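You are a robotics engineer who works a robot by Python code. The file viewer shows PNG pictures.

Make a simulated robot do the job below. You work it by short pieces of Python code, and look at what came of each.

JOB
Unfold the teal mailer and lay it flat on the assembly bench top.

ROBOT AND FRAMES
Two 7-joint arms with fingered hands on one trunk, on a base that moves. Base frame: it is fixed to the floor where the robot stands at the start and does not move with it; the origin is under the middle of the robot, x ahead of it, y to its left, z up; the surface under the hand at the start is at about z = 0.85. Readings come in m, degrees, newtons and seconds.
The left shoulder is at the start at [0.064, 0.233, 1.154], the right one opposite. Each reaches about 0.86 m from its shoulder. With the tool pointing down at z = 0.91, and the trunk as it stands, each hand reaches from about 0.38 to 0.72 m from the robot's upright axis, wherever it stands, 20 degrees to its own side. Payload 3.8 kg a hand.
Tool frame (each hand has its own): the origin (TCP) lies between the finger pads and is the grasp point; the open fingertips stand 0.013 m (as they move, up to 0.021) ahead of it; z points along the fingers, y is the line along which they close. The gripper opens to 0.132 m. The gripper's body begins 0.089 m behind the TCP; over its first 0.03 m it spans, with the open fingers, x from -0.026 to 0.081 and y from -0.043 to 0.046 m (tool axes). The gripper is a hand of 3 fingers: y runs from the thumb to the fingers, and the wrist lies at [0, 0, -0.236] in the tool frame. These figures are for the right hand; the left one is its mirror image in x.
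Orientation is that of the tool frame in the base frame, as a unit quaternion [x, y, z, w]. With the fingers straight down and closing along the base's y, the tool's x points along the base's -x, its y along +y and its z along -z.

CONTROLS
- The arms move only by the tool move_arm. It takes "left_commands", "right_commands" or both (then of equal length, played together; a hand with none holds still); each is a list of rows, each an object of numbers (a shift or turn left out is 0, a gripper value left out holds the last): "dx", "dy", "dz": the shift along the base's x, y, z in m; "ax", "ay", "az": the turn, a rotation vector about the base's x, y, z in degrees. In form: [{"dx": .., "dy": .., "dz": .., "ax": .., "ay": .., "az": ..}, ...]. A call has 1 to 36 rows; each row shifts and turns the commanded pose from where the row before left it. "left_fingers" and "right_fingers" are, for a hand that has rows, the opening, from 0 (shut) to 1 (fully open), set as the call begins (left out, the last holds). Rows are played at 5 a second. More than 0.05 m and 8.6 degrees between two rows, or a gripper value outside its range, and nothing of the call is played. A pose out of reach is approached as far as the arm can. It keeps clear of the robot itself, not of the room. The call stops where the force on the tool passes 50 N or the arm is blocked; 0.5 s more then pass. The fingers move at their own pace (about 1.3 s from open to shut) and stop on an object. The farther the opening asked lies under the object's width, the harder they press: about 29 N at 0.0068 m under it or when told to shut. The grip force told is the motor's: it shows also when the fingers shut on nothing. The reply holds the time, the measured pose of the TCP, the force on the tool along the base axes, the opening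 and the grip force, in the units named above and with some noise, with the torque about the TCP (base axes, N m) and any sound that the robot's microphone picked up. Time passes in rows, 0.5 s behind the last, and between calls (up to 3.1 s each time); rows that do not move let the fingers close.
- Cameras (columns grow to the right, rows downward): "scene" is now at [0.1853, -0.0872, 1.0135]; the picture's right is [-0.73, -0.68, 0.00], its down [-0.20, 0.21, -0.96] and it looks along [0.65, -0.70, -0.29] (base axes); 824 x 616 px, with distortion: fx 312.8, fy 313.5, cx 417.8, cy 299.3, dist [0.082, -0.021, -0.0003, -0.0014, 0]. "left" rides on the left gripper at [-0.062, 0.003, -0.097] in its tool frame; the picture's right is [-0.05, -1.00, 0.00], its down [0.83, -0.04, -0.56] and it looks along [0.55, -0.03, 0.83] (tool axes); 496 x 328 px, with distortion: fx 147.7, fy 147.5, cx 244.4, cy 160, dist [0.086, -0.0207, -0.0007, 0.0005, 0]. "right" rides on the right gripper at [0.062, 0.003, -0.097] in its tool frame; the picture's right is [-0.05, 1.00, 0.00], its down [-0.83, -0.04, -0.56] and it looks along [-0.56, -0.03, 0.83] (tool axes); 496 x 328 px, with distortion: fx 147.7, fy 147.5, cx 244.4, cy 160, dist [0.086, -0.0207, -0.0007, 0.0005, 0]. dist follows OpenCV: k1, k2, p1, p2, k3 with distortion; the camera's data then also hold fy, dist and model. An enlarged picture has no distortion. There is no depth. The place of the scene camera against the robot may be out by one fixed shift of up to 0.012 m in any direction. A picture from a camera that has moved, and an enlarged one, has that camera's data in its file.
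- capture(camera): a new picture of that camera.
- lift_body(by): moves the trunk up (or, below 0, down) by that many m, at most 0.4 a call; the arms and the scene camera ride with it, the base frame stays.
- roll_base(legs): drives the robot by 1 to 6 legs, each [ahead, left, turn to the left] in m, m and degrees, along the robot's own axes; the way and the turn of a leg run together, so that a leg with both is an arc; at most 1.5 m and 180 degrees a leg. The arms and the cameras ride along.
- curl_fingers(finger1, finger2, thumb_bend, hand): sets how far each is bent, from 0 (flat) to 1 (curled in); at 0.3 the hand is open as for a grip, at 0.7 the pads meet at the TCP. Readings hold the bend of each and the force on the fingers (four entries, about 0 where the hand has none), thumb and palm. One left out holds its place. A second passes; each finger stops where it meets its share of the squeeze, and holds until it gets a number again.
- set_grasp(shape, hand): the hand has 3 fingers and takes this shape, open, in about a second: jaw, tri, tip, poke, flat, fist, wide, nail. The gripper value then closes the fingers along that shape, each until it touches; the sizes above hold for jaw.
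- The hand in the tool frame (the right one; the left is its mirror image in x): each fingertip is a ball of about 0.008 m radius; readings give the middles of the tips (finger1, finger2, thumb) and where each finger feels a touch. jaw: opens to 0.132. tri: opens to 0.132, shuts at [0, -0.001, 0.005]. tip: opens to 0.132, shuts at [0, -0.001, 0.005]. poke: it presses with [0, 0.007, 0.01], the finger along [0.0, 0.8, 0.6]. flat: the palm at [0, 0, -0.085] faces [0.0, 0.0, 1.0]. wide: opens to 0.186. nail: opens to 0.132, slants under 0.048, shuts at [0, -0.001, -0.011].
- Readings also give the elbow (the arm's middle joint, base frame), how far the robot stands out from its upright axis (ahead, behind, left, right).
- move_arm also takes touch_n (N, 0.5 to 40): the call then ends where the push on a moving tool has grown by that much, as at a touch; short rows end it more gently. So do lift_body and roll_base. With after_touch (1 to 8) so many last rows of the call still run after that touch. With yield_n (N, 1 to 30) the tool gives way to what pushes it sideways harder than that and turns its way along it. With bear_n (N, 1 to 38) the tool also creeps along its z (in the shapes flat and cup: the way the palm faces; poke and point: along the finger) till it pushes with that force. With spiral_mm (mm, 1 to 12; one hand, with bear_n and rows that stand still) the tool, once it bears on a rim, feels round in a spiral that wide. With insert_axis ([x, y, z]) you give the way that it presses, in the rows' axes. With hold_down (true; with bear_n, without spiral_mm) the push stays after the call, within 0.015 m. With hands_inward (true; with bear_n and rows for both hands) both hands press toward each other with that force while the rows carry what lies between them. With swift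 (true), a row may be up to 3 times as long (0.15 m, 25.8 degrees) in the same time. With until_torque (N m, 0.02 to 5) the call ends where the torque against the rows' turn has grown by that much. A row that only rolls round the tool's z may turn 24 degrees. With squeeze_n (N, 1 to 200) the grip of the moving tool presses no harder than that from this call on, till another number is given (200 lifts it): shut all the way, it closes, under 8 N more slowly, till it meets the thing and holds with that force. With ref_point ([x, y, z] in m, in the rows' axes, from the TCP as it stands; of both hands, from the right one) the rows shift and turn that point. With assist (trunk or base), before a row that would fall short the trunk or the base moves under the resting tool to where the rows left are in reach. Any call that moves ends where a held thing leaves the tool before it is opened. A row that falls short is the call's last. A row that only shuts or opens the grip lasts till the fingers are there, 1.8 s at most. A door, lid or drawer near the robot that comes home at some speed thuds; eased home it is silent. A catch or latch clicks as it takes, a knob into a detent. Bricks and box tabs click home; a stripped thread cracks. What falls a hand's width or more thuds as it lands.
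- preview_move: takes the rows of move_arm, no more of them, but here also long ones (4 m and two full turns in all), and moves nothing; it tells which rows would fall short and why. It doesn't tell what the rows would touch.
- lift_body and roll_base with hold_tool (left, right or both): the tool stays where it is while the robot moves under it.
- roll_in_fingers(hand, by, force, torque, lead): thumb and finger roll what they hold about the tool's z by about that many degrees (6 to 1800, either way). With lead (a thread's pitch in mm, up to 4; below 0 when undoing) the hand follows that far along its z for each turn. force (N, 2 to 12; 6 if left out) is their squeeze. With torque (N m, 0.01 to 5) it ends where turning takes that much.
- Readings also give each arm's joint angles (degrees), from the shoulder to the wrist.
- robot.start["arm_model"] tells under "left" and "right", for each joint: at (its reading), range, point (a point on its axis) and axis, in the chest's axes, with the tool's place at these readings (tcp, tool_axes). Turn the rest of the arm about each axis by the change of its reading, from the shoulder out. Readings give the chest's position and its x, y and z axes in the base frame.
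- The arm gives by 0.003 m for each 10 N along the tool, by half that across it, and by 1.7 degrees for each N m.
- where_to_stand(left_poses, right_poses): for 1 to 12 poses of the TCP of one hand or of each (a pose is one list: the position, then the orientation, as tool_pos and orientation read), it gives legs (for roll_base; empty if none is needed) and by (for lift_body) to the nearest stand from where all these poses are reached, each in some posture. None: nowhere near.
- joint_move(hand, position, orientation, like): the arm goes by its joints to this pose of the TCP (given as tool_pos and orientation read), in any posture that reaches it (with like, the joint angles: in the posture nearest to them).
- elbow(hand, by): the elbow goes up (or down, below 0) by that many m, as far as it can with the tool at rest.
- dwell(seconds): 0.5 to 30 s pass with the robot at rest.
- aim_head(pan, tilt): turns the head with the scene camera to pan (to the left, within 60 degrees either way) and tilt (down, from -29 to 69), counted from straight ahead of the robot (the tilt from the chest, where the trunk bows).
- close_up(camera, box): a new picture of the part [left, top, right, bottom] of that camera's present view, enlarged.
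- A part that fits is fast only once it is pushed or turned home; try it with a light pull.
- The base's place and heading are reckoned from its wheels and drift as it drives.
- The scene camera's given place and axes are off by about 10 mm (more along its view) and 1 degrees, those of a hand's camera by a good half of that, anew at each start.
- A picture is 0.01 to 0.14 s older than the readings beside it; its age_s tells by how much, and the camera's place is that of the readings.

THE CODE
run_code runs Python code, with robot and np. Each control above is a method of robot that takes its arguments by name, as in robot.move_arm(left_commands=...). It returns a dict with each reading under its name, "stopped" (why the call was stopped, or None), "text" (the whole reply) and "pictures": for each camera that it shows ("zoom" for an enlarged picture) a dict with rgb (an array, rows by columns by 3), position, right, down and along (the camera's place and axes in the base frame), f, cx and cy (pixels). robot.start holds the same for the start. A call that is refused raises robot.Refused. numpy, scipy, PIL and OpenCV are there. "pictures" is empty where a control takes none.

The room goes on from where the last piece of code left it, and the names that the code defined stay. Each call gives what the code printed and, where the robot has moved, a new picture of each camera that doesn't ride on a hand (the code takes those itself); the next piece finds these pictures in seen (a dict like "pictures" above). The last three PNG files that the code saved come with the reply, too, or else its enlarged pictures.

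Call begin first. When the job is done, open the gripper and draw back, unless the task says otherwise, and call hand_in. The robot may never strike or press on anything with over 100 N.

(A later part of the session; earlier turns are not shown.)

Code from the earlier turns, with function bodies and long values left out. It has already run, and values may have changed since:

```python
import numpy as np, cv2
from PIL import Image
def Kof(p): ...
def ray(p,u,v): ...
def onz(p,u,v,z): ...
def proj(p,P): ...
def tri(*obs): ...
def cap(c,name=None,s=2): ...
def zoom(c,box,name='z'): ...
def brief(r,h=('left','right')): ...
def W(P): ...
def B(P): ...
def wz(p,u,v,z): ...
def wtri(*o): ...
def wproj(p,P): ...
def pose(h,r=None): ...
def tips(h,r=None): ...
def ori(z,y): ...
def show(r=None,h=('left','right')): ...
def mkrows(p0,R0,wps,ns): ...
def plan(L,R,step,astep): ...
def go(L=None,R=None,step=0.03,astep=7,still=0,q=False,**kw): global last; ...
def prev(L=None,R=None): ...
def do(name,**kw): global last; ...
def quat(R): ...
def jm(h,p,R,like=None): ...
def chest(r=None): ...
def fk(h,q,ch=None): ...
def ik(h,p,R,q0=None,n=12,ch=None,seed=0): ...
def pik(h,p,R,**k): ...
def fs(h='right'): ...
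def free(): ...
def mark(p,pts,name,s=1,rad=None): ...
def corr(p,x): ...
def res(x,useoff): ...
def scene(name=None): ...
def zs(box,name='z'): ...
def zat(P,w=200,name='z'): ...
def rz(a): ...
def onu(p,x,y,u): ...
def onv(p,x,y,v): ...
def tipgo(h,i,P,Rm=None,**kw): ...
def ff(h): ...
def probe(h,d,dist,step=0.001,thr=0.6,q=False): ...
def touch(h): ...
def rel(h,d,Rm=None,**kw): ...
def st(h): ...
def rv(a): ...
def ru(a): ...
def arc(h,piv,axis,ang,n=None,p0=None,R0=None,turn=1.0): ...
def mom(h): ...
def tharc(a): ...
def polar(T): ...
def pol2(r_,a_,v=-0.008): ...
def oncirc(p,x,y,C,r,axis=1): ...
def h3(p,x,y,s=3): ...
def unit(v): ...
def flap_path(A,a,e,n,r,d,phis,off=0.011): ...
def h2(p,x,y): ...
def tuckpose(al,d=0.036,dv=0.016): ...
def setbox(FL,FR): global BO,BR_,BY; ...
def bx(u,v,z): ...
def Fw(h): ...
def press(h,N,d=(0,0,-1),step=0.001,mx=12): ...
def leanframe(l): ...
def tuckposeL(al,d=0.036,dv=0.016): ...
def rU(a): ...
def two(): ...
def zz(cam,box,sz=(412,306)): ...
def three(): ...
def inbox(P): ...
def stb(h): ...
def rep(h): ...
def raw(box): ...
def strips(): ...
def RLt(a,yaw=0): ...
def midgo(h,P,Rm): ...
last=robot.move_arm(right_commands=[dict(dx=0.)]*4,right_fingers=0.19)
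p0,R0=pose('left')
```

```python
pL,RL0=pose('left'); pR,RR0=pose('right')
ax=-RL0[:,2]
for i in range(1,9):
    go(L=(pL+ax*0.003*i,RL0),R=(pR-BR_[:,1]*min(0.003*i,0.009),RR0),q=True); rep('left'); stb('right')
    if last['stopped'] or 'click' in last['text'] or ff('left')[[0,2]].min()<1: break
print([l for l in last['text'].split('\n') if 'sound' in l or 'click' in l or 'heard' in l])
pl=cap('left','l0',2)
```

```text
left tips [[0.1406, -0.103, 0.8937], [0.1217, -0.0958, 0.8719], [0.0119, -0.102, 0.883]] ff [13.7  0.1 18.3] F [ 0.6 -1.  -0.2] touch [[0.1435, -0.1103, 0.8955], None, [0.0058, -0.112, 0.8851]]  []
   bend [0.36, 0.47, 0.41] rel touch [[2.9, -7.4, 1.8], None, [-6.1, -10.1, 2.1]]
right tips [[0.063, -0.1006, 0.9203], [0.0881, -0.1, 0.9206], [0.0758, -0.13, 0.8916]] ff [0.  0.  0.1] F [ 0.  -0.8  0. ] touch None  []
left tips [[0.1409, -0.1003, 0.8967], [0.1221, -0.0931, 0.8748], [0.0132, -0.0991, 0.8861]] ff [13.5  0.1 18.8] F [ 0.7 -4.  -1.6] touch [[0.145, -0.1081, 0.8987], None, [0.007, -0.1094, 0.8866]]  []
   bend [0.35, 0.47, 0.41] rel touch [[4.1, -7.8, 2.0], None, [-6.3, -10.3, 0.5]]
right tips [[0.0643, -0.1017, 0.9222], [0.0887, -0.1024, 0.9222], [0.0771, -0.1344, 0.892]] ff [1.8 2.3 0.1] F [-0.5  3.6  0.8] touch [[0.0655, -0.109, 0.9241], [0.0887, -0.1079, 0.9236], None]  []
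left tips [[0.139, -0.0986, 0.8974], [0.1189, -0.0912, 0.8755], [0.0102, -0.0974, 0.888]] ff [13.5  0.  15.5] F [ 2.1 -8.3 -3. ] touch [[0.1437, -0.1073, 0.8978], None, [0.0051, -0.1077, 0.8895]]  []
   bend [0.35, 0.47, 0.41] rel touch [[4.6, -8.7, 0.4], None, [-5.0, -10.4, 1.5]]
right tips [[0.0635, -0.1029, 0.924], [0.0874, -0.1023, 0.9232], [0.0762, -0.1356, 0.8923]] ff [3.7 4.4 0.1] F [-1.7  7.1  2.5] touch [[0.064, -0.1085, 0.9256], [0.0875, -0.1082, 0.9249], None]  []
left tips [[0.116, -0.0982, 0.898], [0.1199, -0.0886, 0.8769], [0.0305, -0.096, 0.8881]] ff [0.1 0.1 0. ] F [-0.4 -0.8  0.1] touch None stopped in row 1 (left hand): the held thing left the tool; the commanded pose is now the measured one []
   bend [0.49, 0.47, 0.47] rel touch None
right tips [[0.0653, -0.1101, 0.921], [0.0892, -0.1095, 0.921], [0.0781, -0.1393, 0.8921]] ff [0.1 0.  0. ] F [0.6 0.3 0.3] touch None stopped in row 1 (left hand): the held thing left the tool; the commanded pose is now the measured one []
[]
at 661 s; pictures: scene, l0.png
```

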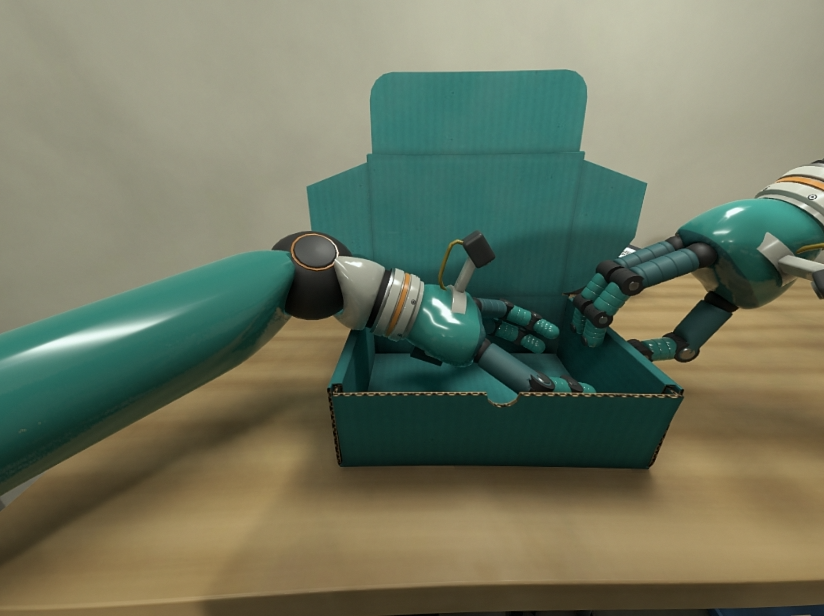

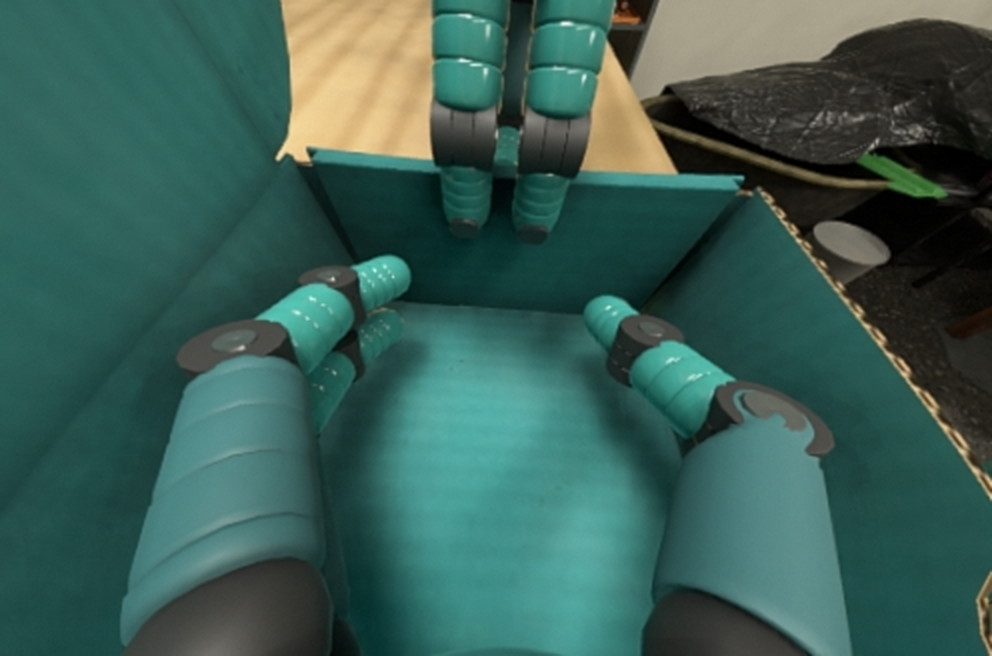

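```python
z1=zs([300,430,380,490],'z1'); z2=zs([610,430,690,490],'z2')
a=zoom('left',[150,110,350,220],'za')
```

```text
at 661 s; pictures: z1.png, z2.png, za.png
```

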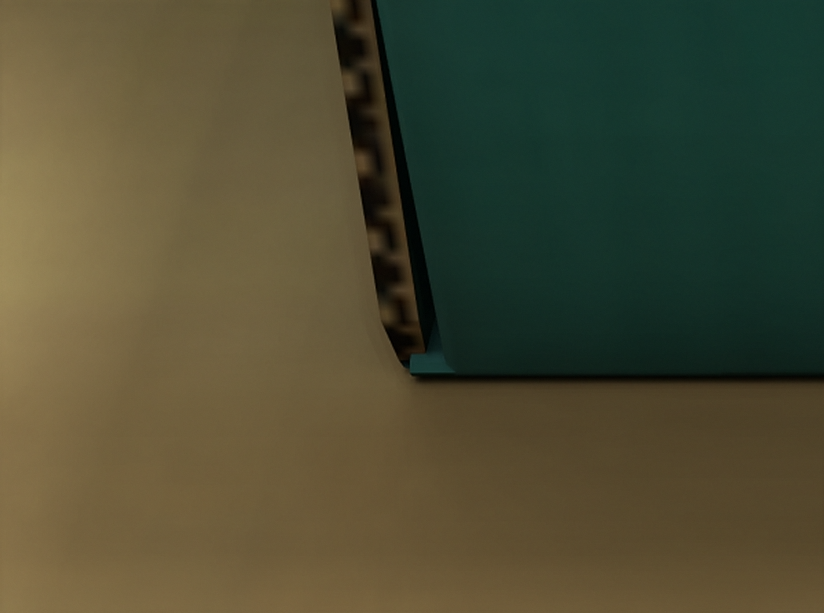

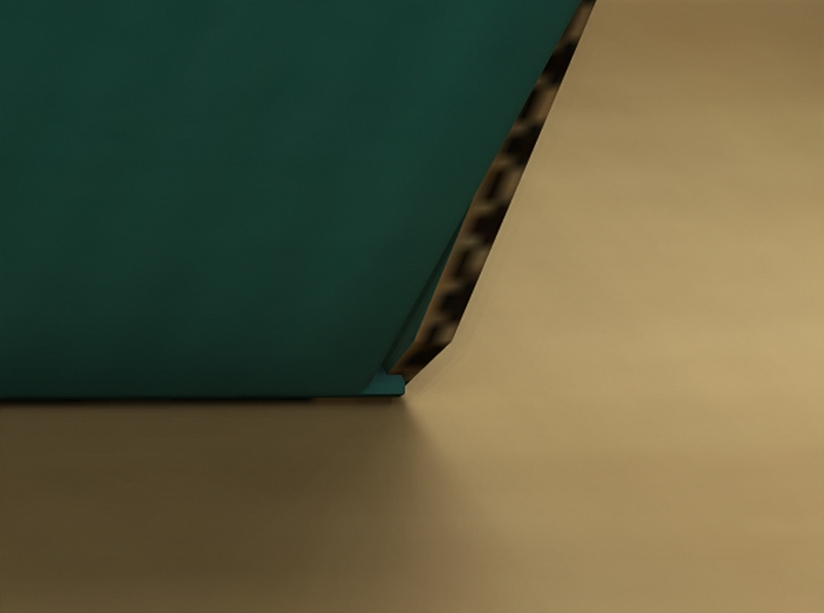

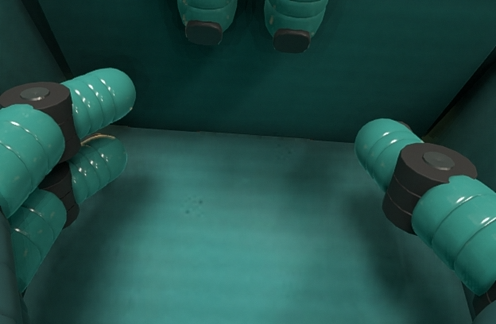

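```python
setbox(wz(z1,407,378,.85),wz(z2,408,398,.85))
do('curl_fingers',hand='left',finger1=0.47,finger2=0.39,thumb_bend=0.39)
go(L=(bx(0.075,-0.087,0.884),RLt(66,-2)),R=midgo('right',bx(0.075,-0.097,0.921),BR_@ori([0,.7,-.7],[0,.7,.7])),still=1,q=True,step=0.01); rep('left'); stb('right')
do('curl_fingers',hand='left',finger2=0.345,thumb_bend=0.345); rep('left')
d=np.array([0.465,-0.02,0.85])-BO; print(d)
pL,RL0=pose('left'); pR,RR0=pose('right')
go(L=(pL+d,RL0),R=(pR+d,RR0),step=0.006,still=2,q=True); BO=BO+d; rep('left'); stb('right')
z1=zs([265,415,345,475],'z1'); z2=zs([555,415,635,475],'z2')
```

```text
box [ 0.4491 -0.0521  0.85  ] -0.1 0.2318
left tips [[0.1218, -0.0981, 0.8933], [0.1341, -0.0899, 0.8711], [0.0151, -0.0883, 0.8819]] ff [0.  0.1 0. ] F [ 0.3 -0.2 -0.6] touch None  []
   bend [0.47, 0.39, 0.4] rel touch None
right tips [[0.0625, -0.0982, 0.9204], [0.0864, -0.0976, 0.9199], [0.0749, -0.1274, 0.8913]] ff [0.  0.  0.2] F [-0.2  0.2  0.2] touch None  []
left tips [[0.1233, -0.0972, 0.8936], [0.1401, -0.0885, 0.8709], [0.0096, -0.0894, 0.8816]] ff [ 0.  11.4 12. ] F [0.2 0.6 0.5] touch [None, [0.152, -0.0692, 0.8806], [0.0018, -0.0883, 0.8797]]  []
   bend [0.47, 0.36, 0.34] rel touch [None, [11.9, 19.3, 9.7], [-7.8, 1.1, -1.9]]
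[0.0159 0.0321 0.    ]
left tips [[0.1215, -0.0985, 0.8942], [0.1438, -0.0891, 0.8715], [0.0121, -0.0911, 0.8831]] ff [ 0.  10.3  9.5] F [-1.  -0.4  3.4] touch [None, [0.1528, -0.0697, 0.8811], [0.0032, -0.0904, 0.8802]]  []
   bend [0.47, 0.33, 0.35] rel touch [None, [9.0, 19.3, 9.6], [-8.9, 0.7, -2.9]]
right tips [[0.0621, -0.0976, 0.9211], [0.086, -0.097, 0.9206], [0.0737, -0.1272, 0.8921]] ff [0.  0.1 0.6] F [ 0.7 -0.8  0.2] touch [None, None, [0.0746, -0.1196, 0.8917]]  []
at 666 s; pictures: scene, z1.png, z2.png
```

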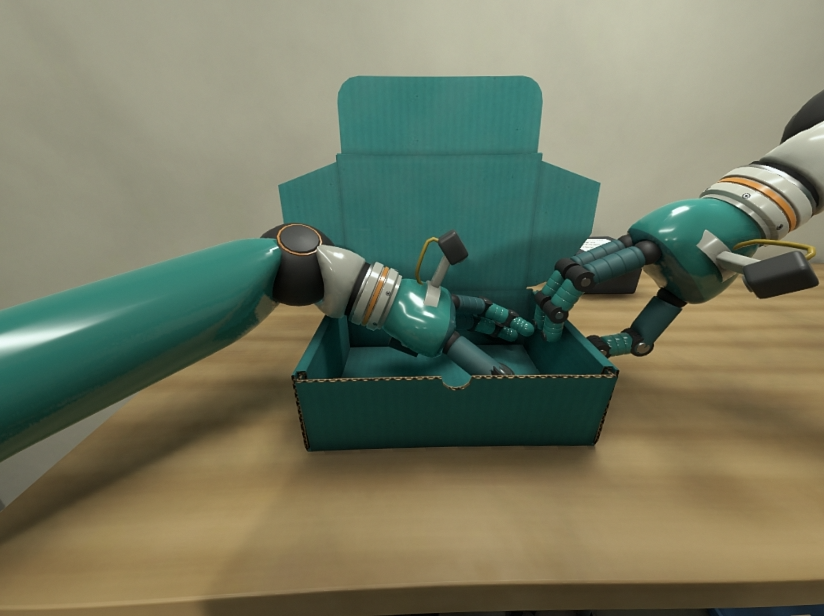

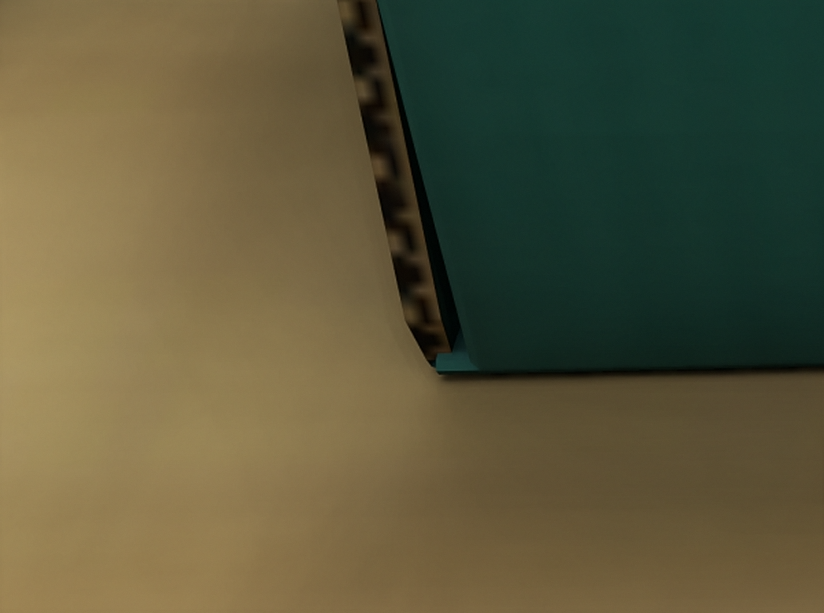

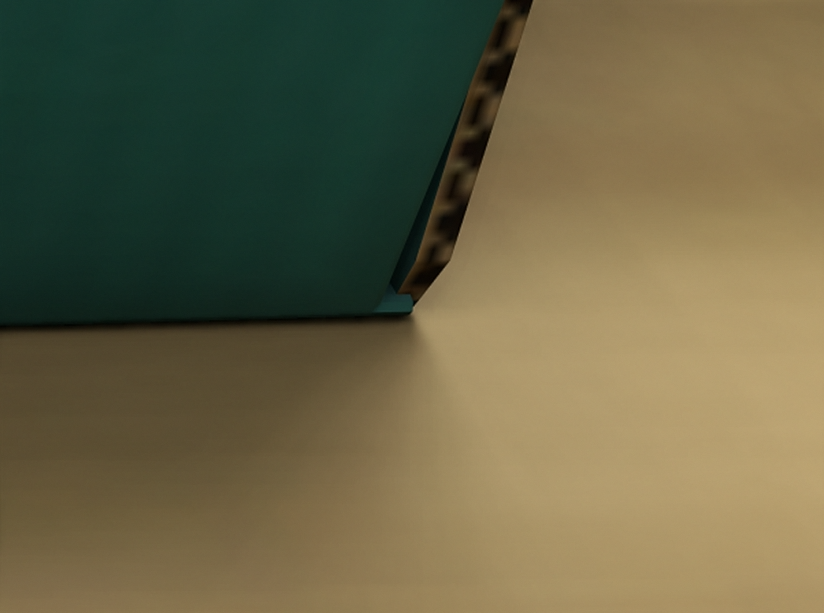

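```python
setbox(wz(z1,433,374,.85),wz(z2,415,315,.85))
for b_ in (0.7,0.8,0.87):
    do('curl_fingers',hand='left',finger1=b_); print(b_,last['left_fingertips'],last['left_bend'])
rep('left'); stb('right')
pl=cap('left','l0',2)
```

```text
box [ 0.4658 -0.0233  0.85  ] 1.3 0.2317
0.7 [[-0.0126, 0.0074, 0.0053], [0.0118, 0.0662, 0.0048], [0.0001, -0.0631, 0.0069]] [0.7, 0.34, 0.36]
0.8 [[-0.0118, -0.008, -0.008], [0.0126, 0.0593, 0.0085], [-0.0001, -0.0712, 0.0039]] [0.8, 0.39, 0.36]
0.87 [[-0.0116, -0.016, -0.0212], [0.0114, 0.0633, 0.0057], [0.0005, -0.0665, 0.0039]] [0.87, 0.36, 0.35]
left tips [[0.0572, -0.0696, 0.9024], [0.1355, -0.0895, 0.8707], [0.0058, -0.0847, 0.8811]] ff [0.1 6.1 5.2] F [-0.2  0.3  2. ] touch [None, [0.1474, -0.0706, 0.8788], [-0.0039, -0.0661, 0.8887]]  []
   bend [0.87, 0.36, 0.35] rel touch [None, [11.9, 18.9, 8.1], [-9.7, 18.6, 7.6]]
right tips [[0.059, -0.0957, 0.9212], [0.0829, -0.0957, 0.9208], [0.0699, -0.1256, 0.8922]] ff [0.  0.  0.3] F [-0.  -0.3  0. ] touch None  []
at 669 s; pictures: scene, l0.png
```

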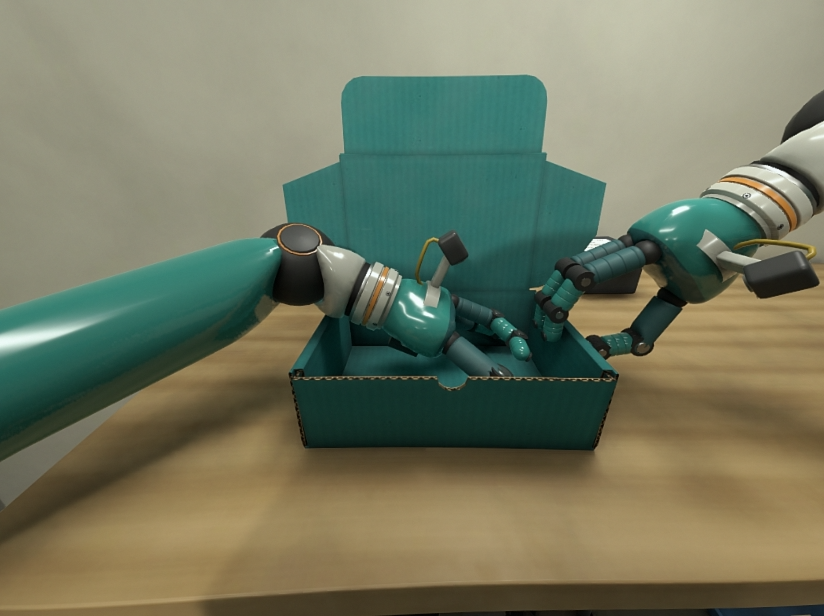

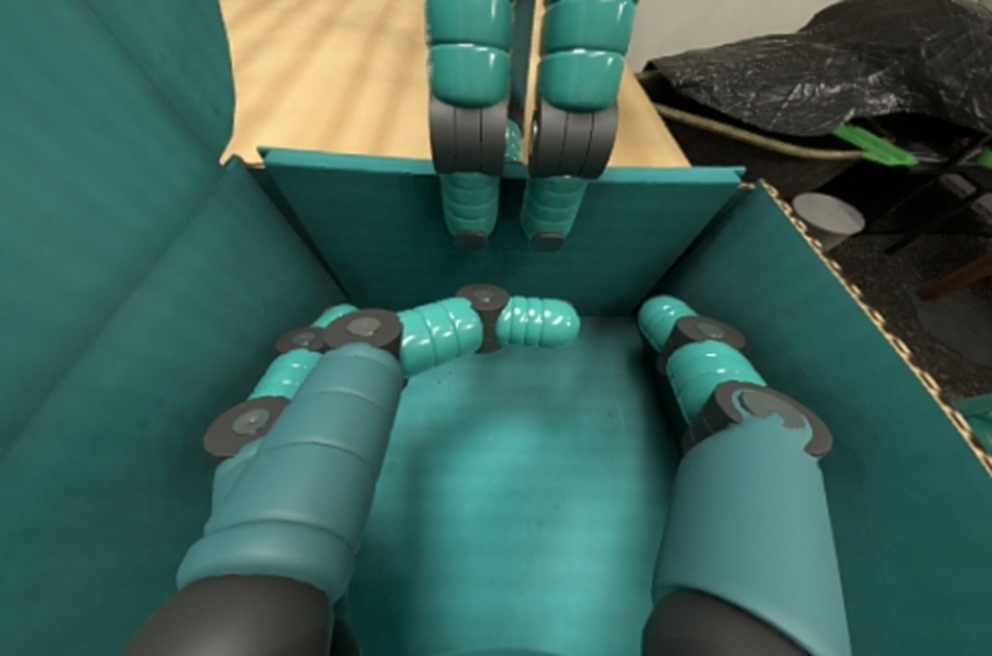

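```python
go(R=midgo('right',bx(0.075,-0.096,0.921),BR_@ori([0,.7,-.7],[0,.7,.7])),q=True)
do('curl_fingers',hand='left',finger2=0.335,thumb_bend=0.335)
R0=RLt(66,-1.5)
go(L=(bx(0.074,-0.091,0.880),R0),step=0.004,still=1,q=True); rep('left'); stb('right')
for i in range(1,9):
    go(L=(bx(0.074,-0.091-0.002*i,0.879),R0),still=1,q=True); rep('left')
    if (Fw('left')@BR_)[1]>11: break
stb('right')
a=zoom('left',[120,120,220,200],'za'); b=zoom('left',[290,115,390,195],'zb')
```

```text
left tips [[0.0578, -0.0761, 0.9007], [0.1394, -0.094, 0.8682], [0.0072, -0.0938, 0.8792]] ff [ 0.  11.7 10.7] F [-0.6  1.7  3.6] touch [None, [0.1486, -0.0748, 0.8759], [-0.0012, -0.0747, 0.8869]]  []
   bend [0.87, 0.35, 0.34] rel touch [None, [9.2, 19.2, 7.7], [-8.5, 19.1, 7.7]]
right tips [[0.0629, -0.0963, 0.9218], [0.0868, -0.0955, 0.9213], [0.0747, -0.1258, 0.8928]] ff [0.1 0.1 1.4] F [ 0.3 -1.  -0.1] touch [None, None, [0.075, -0.1184, 0.8928]]  []
left tips [[0.0586, -0.0767, 0.8977], [0.1341, -0.097, 0.8635], [0.0029, -0.0929, 0.8776]] ff [0.  9.9 9.1] F [-1.   4.6  4.5] touch [None, [0.1434, -0.0943, 0.8603], [-0.0047, -0.0911, 0.8722]]  []
   bend [0.87, 0.37, 0.34] rel touch [None, [9.3, 2.7, -3.2], [-7.6, 1.7, -5.4]]
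left tips [[0.0587, -0.0793, 0.8986], [0.1363, -0.0996, 0.8643], [0.004, -0.0959, 0.8785]] ff [ 0.  10.2  9.9] F [0.2 6.  3.1] touch [None, [0.1442, -0.0967, 0.8615], [-0.0034, -0.0925, 0.8743]]  []
   bend [0.87, 0.37, 0.34] rel touch [None, [8.0, 2.9, -2.8], [-7.4, 3.5, -4.2]]
left tips [[0.0579, -0.0817, 0.8979], [0.1355, -0.102, 0.8639], [0.0032, -0.0986, 0.8777]] ff [ 0.1 10.7 10.8] F [-0.5  7.5  3.4] touch [None, [0.143, -0.0996, 0.8601], [-0.0044, -0.0964, 0.8726]]  []
   bend [0.87, 0.37, 0.34] rel touch [None, [7.4, 2.4, -3.8], [-7.6, 2.2, -5.1]]
left tips [[0.0571, -0.0829, 0.8975], [0.1358, -0.1018, 0.8641], [0.0047, -0.1, 0.8761]] ff [ 0.   8.3 10.1] F [-3.   7.4  2.4] touch [None, [0.1466, -0.0816, 0.8748], [0.0012, -0.1042, 0.8739]]  []
   bend [0.87, 0.37, 0.34] rel touch [None, [10.7, 20.2, 10.7], [-3.5, -4.2, -2.2]]
left tips [[0.0595, -0.0851, 0.8955], [0.1336, -0.1063, 0.862], [0.0047, -0.1022, 0.8746]] ff [ 0.1  6.  11.9] F [1.  7.5 1.4] touch [None, [0.1451, -0.0853, 0.8711], [-0.0008, -0.1048, 0.8723]]  []
   bend [0.87, 0.38, 0.34] rel touch [None, [11.5, 21.0, 9.1], [-5.5, -2.6, -2.3]]
left tips [[0.0581, -0.0874, 0.8978], [0.1367, -0.1073, 0.8638], [0.0051, -0.1046, 0.8772]] ff [ 0.   9.4 13.5] F [-1.1 10.3 -0.1] touch [None, [0.1436, -0.1055, 0.8609], [0.0003, -0.1067, 0.8747]]  []
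   bend [0.87, 0.37, 0.34] rel touch [None, [6.9, 1.8, -2.9], [-4.9, -2.1, -2.5]]
left tips [[0.0579, -0.0899, 0.898], [0.1351, -0.1093, 0.8649], [0.0047, -0.1079, 0.8762]] ff [ 0.  13.5 12.3] F [-3.2 10.2  0.2] touch [None, [0.1464, -0.0895, 0.8747], [0.0034, -0.1113, 0.8759]]  []
   bend [0.87, 0.37, 0.34] rel touch [None, [11.3, 19.8, 9.8], [-1.3, -3.4, -0.3]]
left tips [[0.0584, -0.0907, 0.8976], [0.1372, -0.1094, 0.8648], [0.0068, -0.1084, 0.8756]] ff [ 0.  18.1 18.7] F [-4.  12.5 -0.4] touch [None, [0.1473, -0.0896, 0.8735], [0.0029, -0.1103, 0.8759]]  []
   bend [0.87, 0.37, 0.34] rel touch [None, [10.1, 19.8, 8.7], [-3.9, -1.9, 0.3]]
right tips [[0.0658, -0.1016, 0.9218], [0.0897, -0.1011, 0.9215], [0.0777, -0.1319, 0.8935]] ff [ 0.   0.1 12. ] F [  4.2 -11.8  -0.8] touch [None, None, [0.0781, -0.1261, 0.8924]]  []
at 678 s; pictures: scene, za.png, zb.png
```

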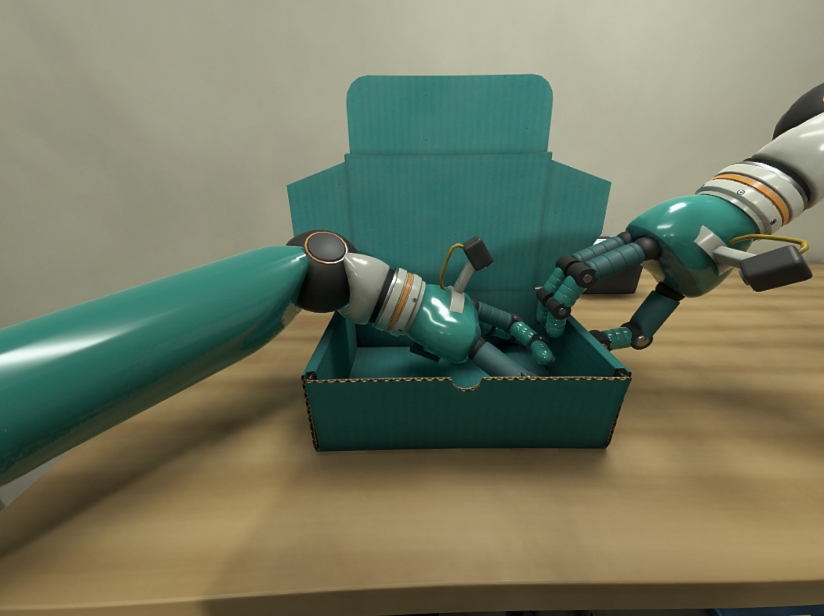

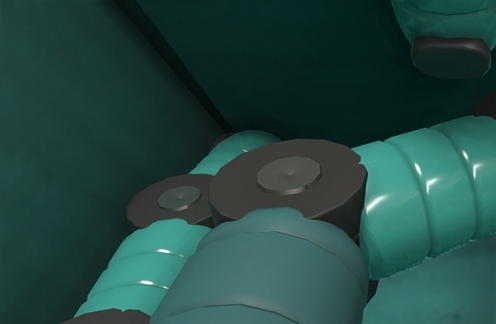

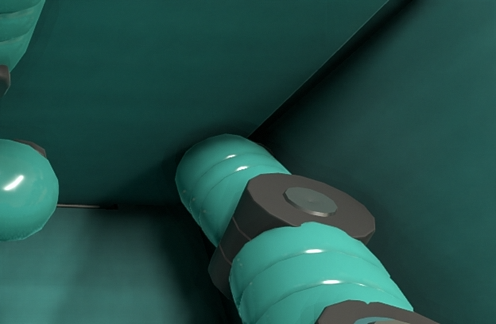

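```python
do('curl_fingers',hand='left',finger2=0.38,thumb_bend=0.38); rep('left')
do('curl_fingers',hand='left',finger2=0.58,thumb_bend=0.58); rep('left'); stb('right')
do('dwell',seconds=0.6); rep('left'); print(last['left_grip_force'])
a=zoom('left',[120,120,220,200],'za'); b=zoom('left',[290,115,390,195],'zb')
```

```text
left tips [[0.0593, -0.0909, 0.8984], [0.1385, -0.1088, 0.8662], [0.0116, -0.1095, 0.878]] ff [ 0.1 31.1 13.2] F [-5.1 11.7  0.1] touch [None, [0.1487, -0.0882, 0.8748], [0.0087, -0.118, 0.8775]]  []
   bend [0.87, 0.36, 0.35] rel touch [None, [10.2, 20.6, 8.6], [-2.9, -8.6, -0.5]]
left tips [[0.0572, -0.0914, 0.8992], [0.1413, -0.1082, 0.8673], [0.0162, -0.1113, 0.8778]] ff [ 0.  16.9 22.6] F [-7.  12.8  0.6] touch [None, [0.1461, -0.1164, 0.8684], [0.0109, -0.1191, 0.878]]  []
   bend [0.87, 0.33, 0.35] rel touch [None, [4.7, -8.2, 1.1], [-5.3, -7.8, 0.2]]
right tips [[0.0681, -0.1029, 0.9211], [0.092, -0.1023, 0.9209], [0.0801, -0.1332, 0.8929]] ff [ 0.1  0.1 12.8] F [  7.2 -12.4   0.1] touch [None, None, [0.08, -0.1267, 0.8915]]  []
left tips [[0.0572, -0.0914, 0.8992], [0.1424, -0.1087, 0.867], [0.0163, -0.1113, 0.8778]] ff [ 0.  15.8 22.6] F [-8.4 13.1  1.6] touch [None, [0.1472, -0.1164, 0.868], [0.0122, -0.1208, 0.8774]]  []
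   bend [0.87, 0.33, 0.35] rel touch [None, [4.8, -7.7, 1.0], [-4.1, -9.5, -0.4]]
19.2
at 681 s; pictures: scene, za.png, zb.png
```

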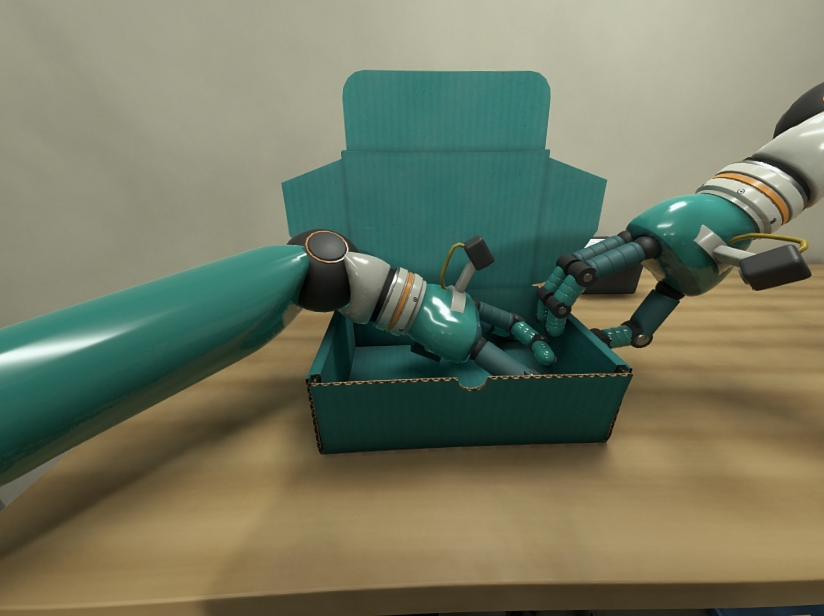

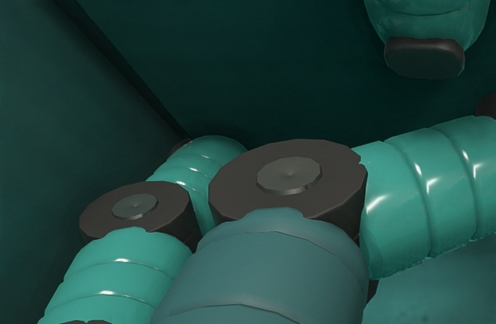

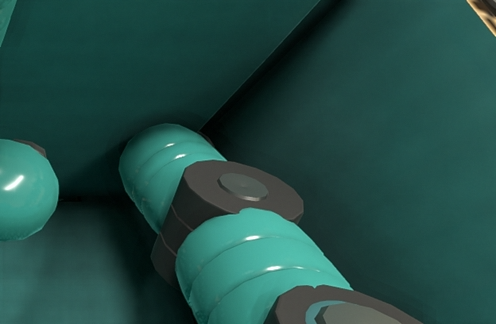

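```python
pL,RL0=pose('left'); pR,RR0=pose('right')
ax=unit(BR_[:,1]+np.array([0,0,0.12]))
for dl,dr in ((0.009,0.004),(0.013,0.007),(0.016,0.009),(0.019,0.011),(0.022,0.013),(0.025,0.015),(0.028,0.017)):
    go(L=(pL+ax*dl,RL0),R=(pR-BR_[:,1]*dr,RR0),q=True); rep('left'); stb('right')
    if last['stopped'] or 'click' in last['text'] or ff('left')[[1,2]].min()<1: break
    zz_=robot.close_up(camera='left',box=[215,125,345,200])['pictures']['zoom']['rgb']; Image.fromarray(zz_).save('za.png')
print([l for l in last['text'].split('\n') if 'sound' in l or 'click' in l or 'heard' in l])
pl=cap('left','l0',2)
```

```text
left tips [[0.0575, -0.0871, 0.9004], [0.1474, -0.1028, 0.8692], [0.0206, -0.1089, 0.8773]] ff [ 0.  12.4 18. ] F [-2.   3.5  0.4] touch [None, [0.1522, -0.1099, 0.8711], [0.0166, -0.1177, 0.8779]]  []
   bend [0.87, 0.31, 0.35] rel touch [None, [4.9, -7.1, 1.9], [-3.9, -8.9, 0.6]]
right tips [[0.0652, -0.102, 0.9211], [0.0891, -0.1013, 0.9208], [0.0768, -0.1291, 0.8966]] ff [0.1 0.1 3.5] F [ 2.4 -2.6 -0.5] touch [None, None, [0.0769, -0.1222, 0.8975]]  []
left tips [[0.0572, -0.0805, 0.901], [0.1476, -0.0957, 0.8706], [0.0225, -0.1019, 0.8778]] ff [ 0.  14.2 13.9] F [ 0.5 -4.8 -0.4] touch [None, [0.1532, -0.1046, 0.8717], [0.0169, -0.112, 0.8792]]  []
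   bend [0.87, 0.29, 0.35] rel touch [None, [5.5, -8.9, 1.1], [-5.7, -10.1, 1.4]]
right tips [[0.065, -0.1038, 0.9231], [0.0884, -0.1027, 0.9238], [0.0772, -0.1346, 0.8942]] ff [2.  3.2 0. ] F [-1.3  4.4 -1.3] touch [[0.0657, -0.1101, 0.9252], [0.0882, -0.1094, 0.9248], None]  []
left tips [[0.0591, -0.073, 0.9009], [0.1273, -0.0919, 0.8674], [0.0468, -0.0958, 0.8785]] ff [0.1 0.  0. ] F [-0.3  0.2  0.6] touch None stopped in row 1 (left hand): the held thing left the tool; the commanded pose is now the measured one []
   bend [0.87, 0.43, 0.65] rel touch None
right tips [[0.0708, -0.1129, 0.9221], [0.0944, -0.1125, 0.9222], [0.0813, -0.1428, 0.8932]] ff [0.  0.  0.1] F [ 0.4 -0.3  0.6] touch None stopped in row 1 (left hand): the held thing left the tool; the commanded pose is now the measured one []
[]
at 683 s; pictures: scene, za.png, l0.png
```

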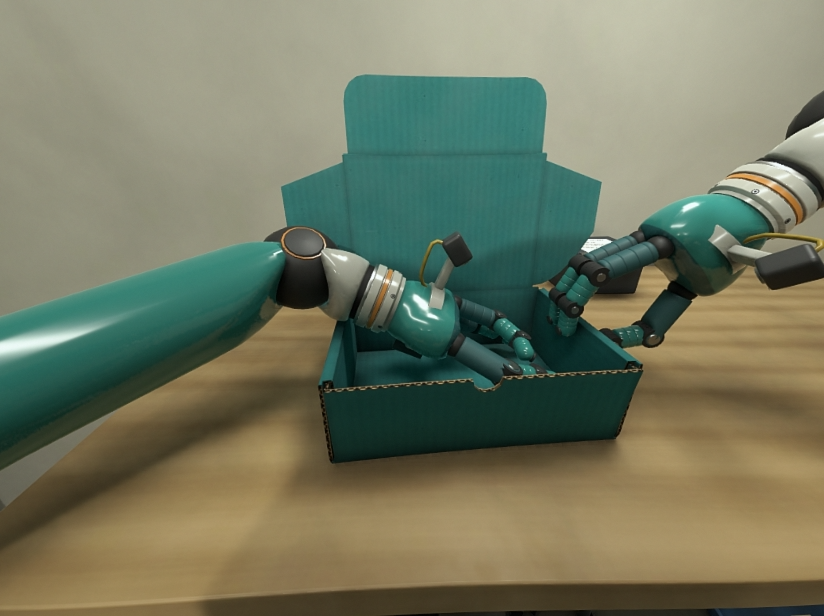

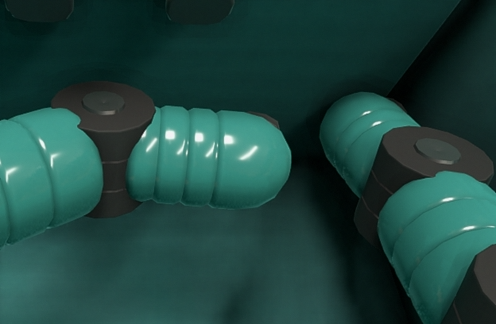

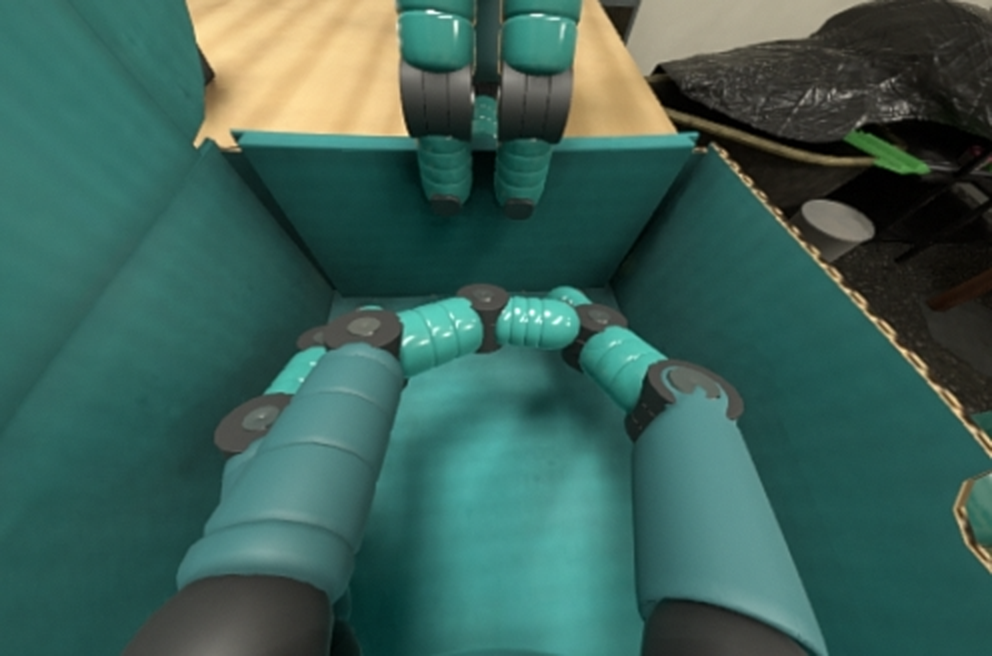

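```python
do('curl_fingers',hand='left',finger2=0.45,thumb_bend=0.45)
do('curl_fingers',hand='left',finger1=0.45)
last=robot.move_arm(left_commands=[dict(dx=0.)]*3,left_fingers=0.6)
rep('left')
import os,glob,time
print(os.getcwd(), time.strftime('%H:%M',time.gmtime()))
for f in sorted(glob.glob('*.png'),key=os.path.getmtime): print(f,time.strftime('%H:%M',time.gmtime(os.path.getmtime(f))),Image.open(f).size)
```

```text
left tips [[0.121, -0.0992, 0.8905], [0.1222, -0.0894, 0.8688], [0.0244, -0.0901, 0.8799]] ff [0.  0.  0.1] F [0.1 0.3 0.2] touch None  []
   bend [0.46, 0.46, 0.46] rel touch None
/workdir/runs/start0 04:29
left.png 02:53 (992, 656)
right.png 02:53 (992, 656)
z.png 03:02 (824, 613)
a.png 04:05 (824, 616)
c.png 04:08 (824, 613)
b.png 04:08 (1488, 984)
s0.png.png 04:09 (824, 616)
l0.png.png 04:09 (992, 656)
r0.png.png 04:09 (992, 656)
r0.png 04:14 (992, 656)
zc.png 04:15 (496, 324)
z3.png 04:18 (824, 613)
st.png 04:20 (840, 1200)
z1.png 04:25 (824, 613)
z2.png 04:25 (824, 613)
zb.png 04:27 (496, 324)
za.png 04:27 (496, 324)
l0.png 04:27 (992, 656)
at 686 s; pictures: scene
```

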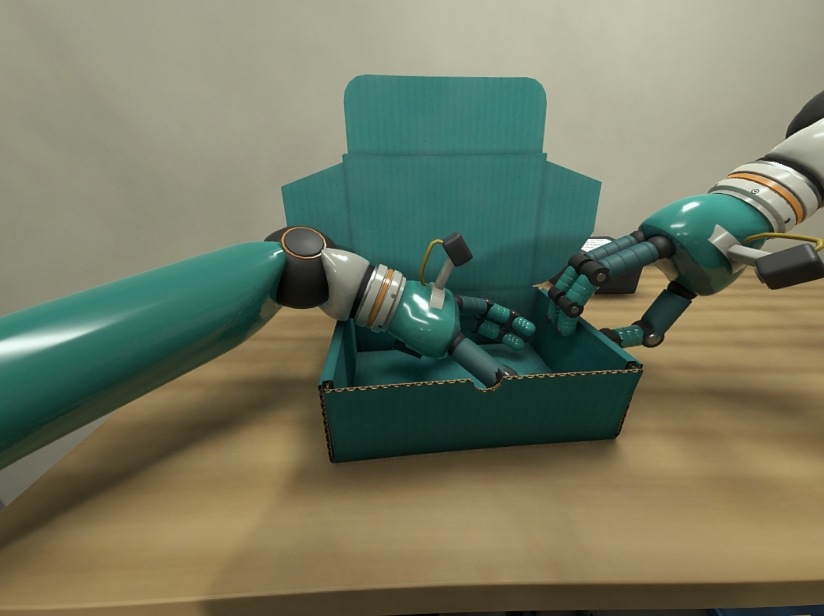

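```python
go(L=(pose('left')[0]+np.array([0,0.04,0.03]),RLt(55,3)),R=(pose('right')[0]+np.array([0,0,0.05]),None),q=True,touch_n=5)
rep('left'); stb('right')
z1=zs([295,430,375,490],'z1'); z2=zs([575,410,655,470],'z2')
```

```text
left tips [[0.122, -0.0588, 0.9202], [0.1222, -0.045, 0.9008], [0.025, -0.0564, 0.9109]] ff [0. 0. 0.] F [-0.6 -0.5  0.8] touch None  []
   bend [0.46, 0.46, 0.46] rel touch None
right tips [[0.0704, -0.114, 0.9704], [0.0931, -0.1132, 0.97], [0.0809, -0.1439, 0.9415]] ff [0.  0.  0.1] F [-0.3 -0.2 -0.2] touch None  []
at 689 s; pictures: scene, z1.png, z2.png
```

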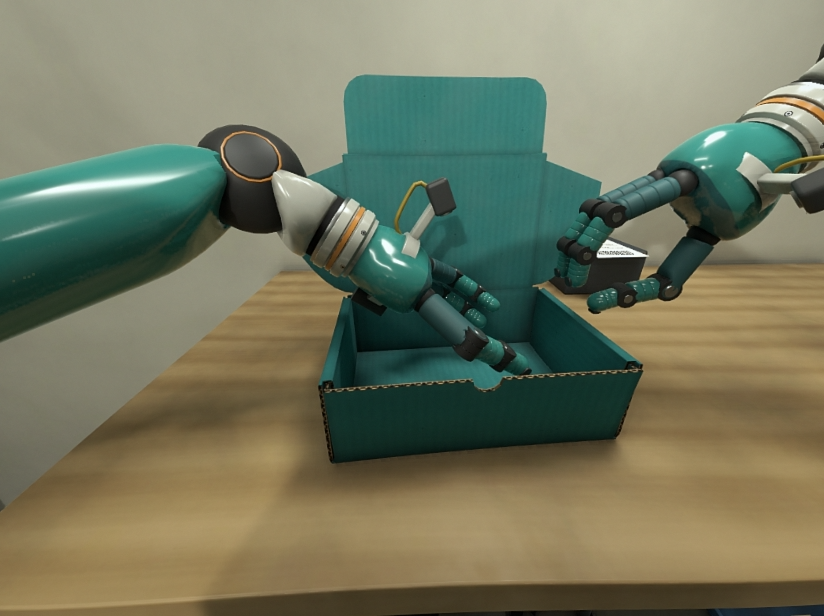

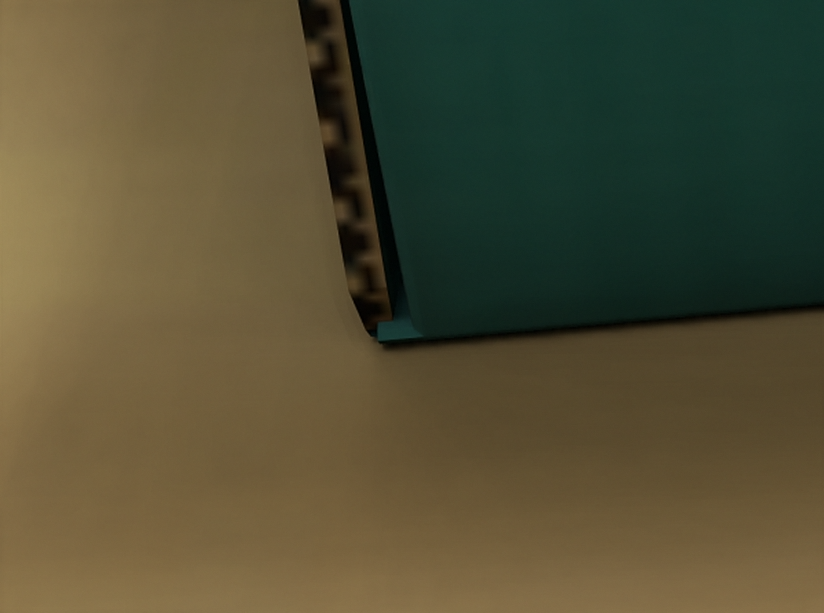

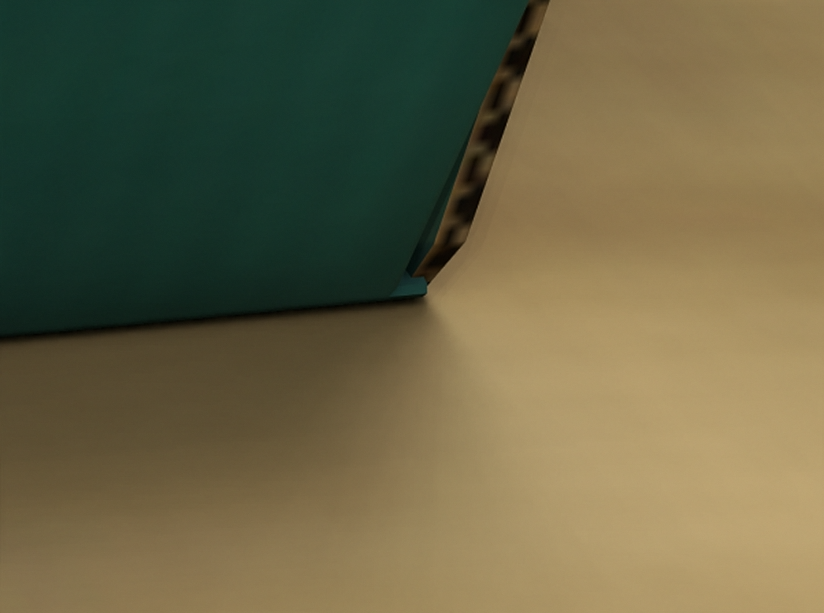

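```python
setbox(wz(z1,375,346,.85),wz(z2,430,297,.85))
rel('left',[0,0.03,0.015],q=True)
def RW_(tu=0.12,tv=-0.12,s=1): return BR_@ori([tu,tv*s,-1],[0,s,0])
path=[(bx(0.075,-0.125,0.98),RW_(0.12,0.3)),(bx(0.075,-0.1115,0.96),RW_()),(bx(0.075,-0.1115,0.923),RW_())]
prev(None,path)
go(R=path[:2],right_fingers=0.3,q=True); stb('right')
go(R=path[2:],still=1,q=True,touch_n=3); stb('right'); print(last['right_joint angles'])
```

```text
box [ 0.4638 -0.0445  0.85  ] 5.8 0.2316
every row is in reach
right fingertips at the last pose, as now bent (base frame): [[0.333, -0.572, 0.915], [0.355, -0.58, 0.918], [0.33, -0.615, 0.923]]
right tips [[0.0626, -0.0841, 0.9536], [0.0874, -0.085, 0.9559], [0.0744, -0.1393, 0.9624]] ff [0.  0.  0.1] F [0.2 0.7 0.6] touch None  []
right tips [[0.0633, -0.0836, 0.9113], [0.0881, -0.0848, 0.9135], [0.0745, -0.139, 0.92]] ff [0. 0. 0.] F [-0.5 -0.2 -0.2] touch None  []
[79.3, 47.9, -65.4, 101.2, 74.2, -94.3, -27.1]
at 694 s; pictures: scene
```

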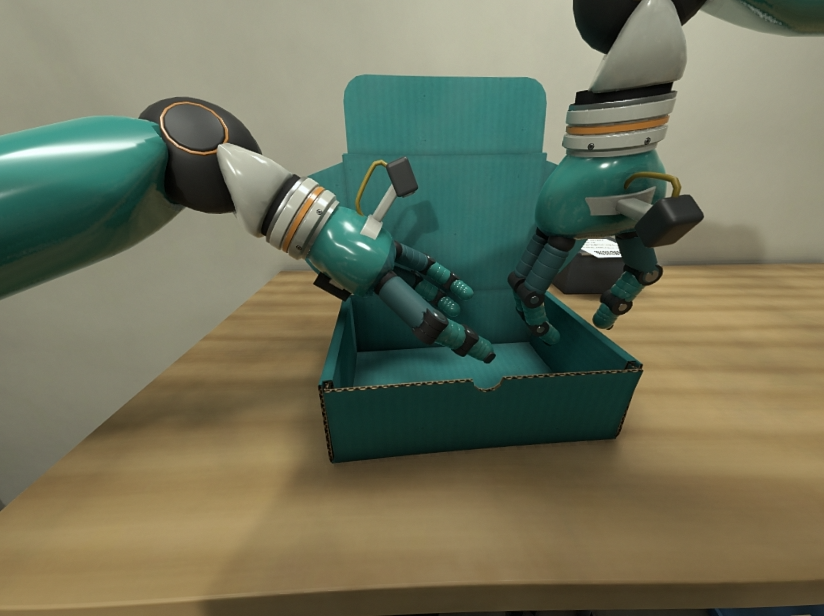

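```python
for k in range(2):
    last=robot.move_arm(right_commands=[dict(dx=0.)]*4,right_fingers=0.0,squeeze_n=200); rep('right')
p,R=pose('right'); Q=rz(-BY); newO=np.array([0.465,-0.02,0.85])
go(R=(newO+Q@(p-BO),Q@R),step=0.006,astep=1.5,still=2,q=True)
BO=newO;BY=0;BR_=rz(0); rep('right')
z1=zs([265,415,345,475],'z1'); z2=zs([555,415,635,475],'z2'); z3=zs([570,335,650,395],'z3')
```

```text
right tips [[0.0629, -0.1042, 0.9137], [0.0869, -0.1043, 0.9171], [0.075, -0.124, 0.918]] ff [15.4 13.  28.3] F [ 0.  -0.   0.1] touch [[0.0641, -0.1095, 0.9145], [0.0873, -0.1089, 0.9166], [0.0746, -0.1193, 0.9185]]  []
   bend [0.71, 0.7, 0.67] rel touch [[1.2, -5.3, 0.8], [0.4, -4.6, -0.5], [-0.4, 4.7, 0.5]]
right tips [[0.0629, -0.1042, 0.9136], [0.0869, -0.1043, 0.917], [0.075, -0.124, 0.9178]] ff [15.3 13.  28.2] F [0.1 0.2 0.1] touch [[0.0639, -0.1097, 0.9146], [0.0868, -0.1091, 0.9161], [0.0755, -0.1189, 0.919]]  []
   bend [0.71, 0.7, 0.67] rel touch [[1.0, -5.5, 1.0], [-0.1, -4.7, -0.9], [0.5, 5.1, 1.2]]
right tips [[0.0639, -0.1034, 0.9166], [0.0873, -0.1031, 0.9189], [0.0756, -0.1228, 0.9196]] ff [15.3 13.4 28.7] F [-0.2  0.  -0.3] touch [[0.0651, -0.108, 0.9166], [0.0877, -0.1085, 0.9186], [0.0755, -0.1176, 0.9211]]  []
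   bend [0.71, 0.7, 0.67] rel touch [[1.2, -4.6, 0.0], [0.4, -5.4, -0.3], [-0.1, 5.2, 1.5]]
at 698 s; pictures: scene, z1.png, z2.png, z3.png
```

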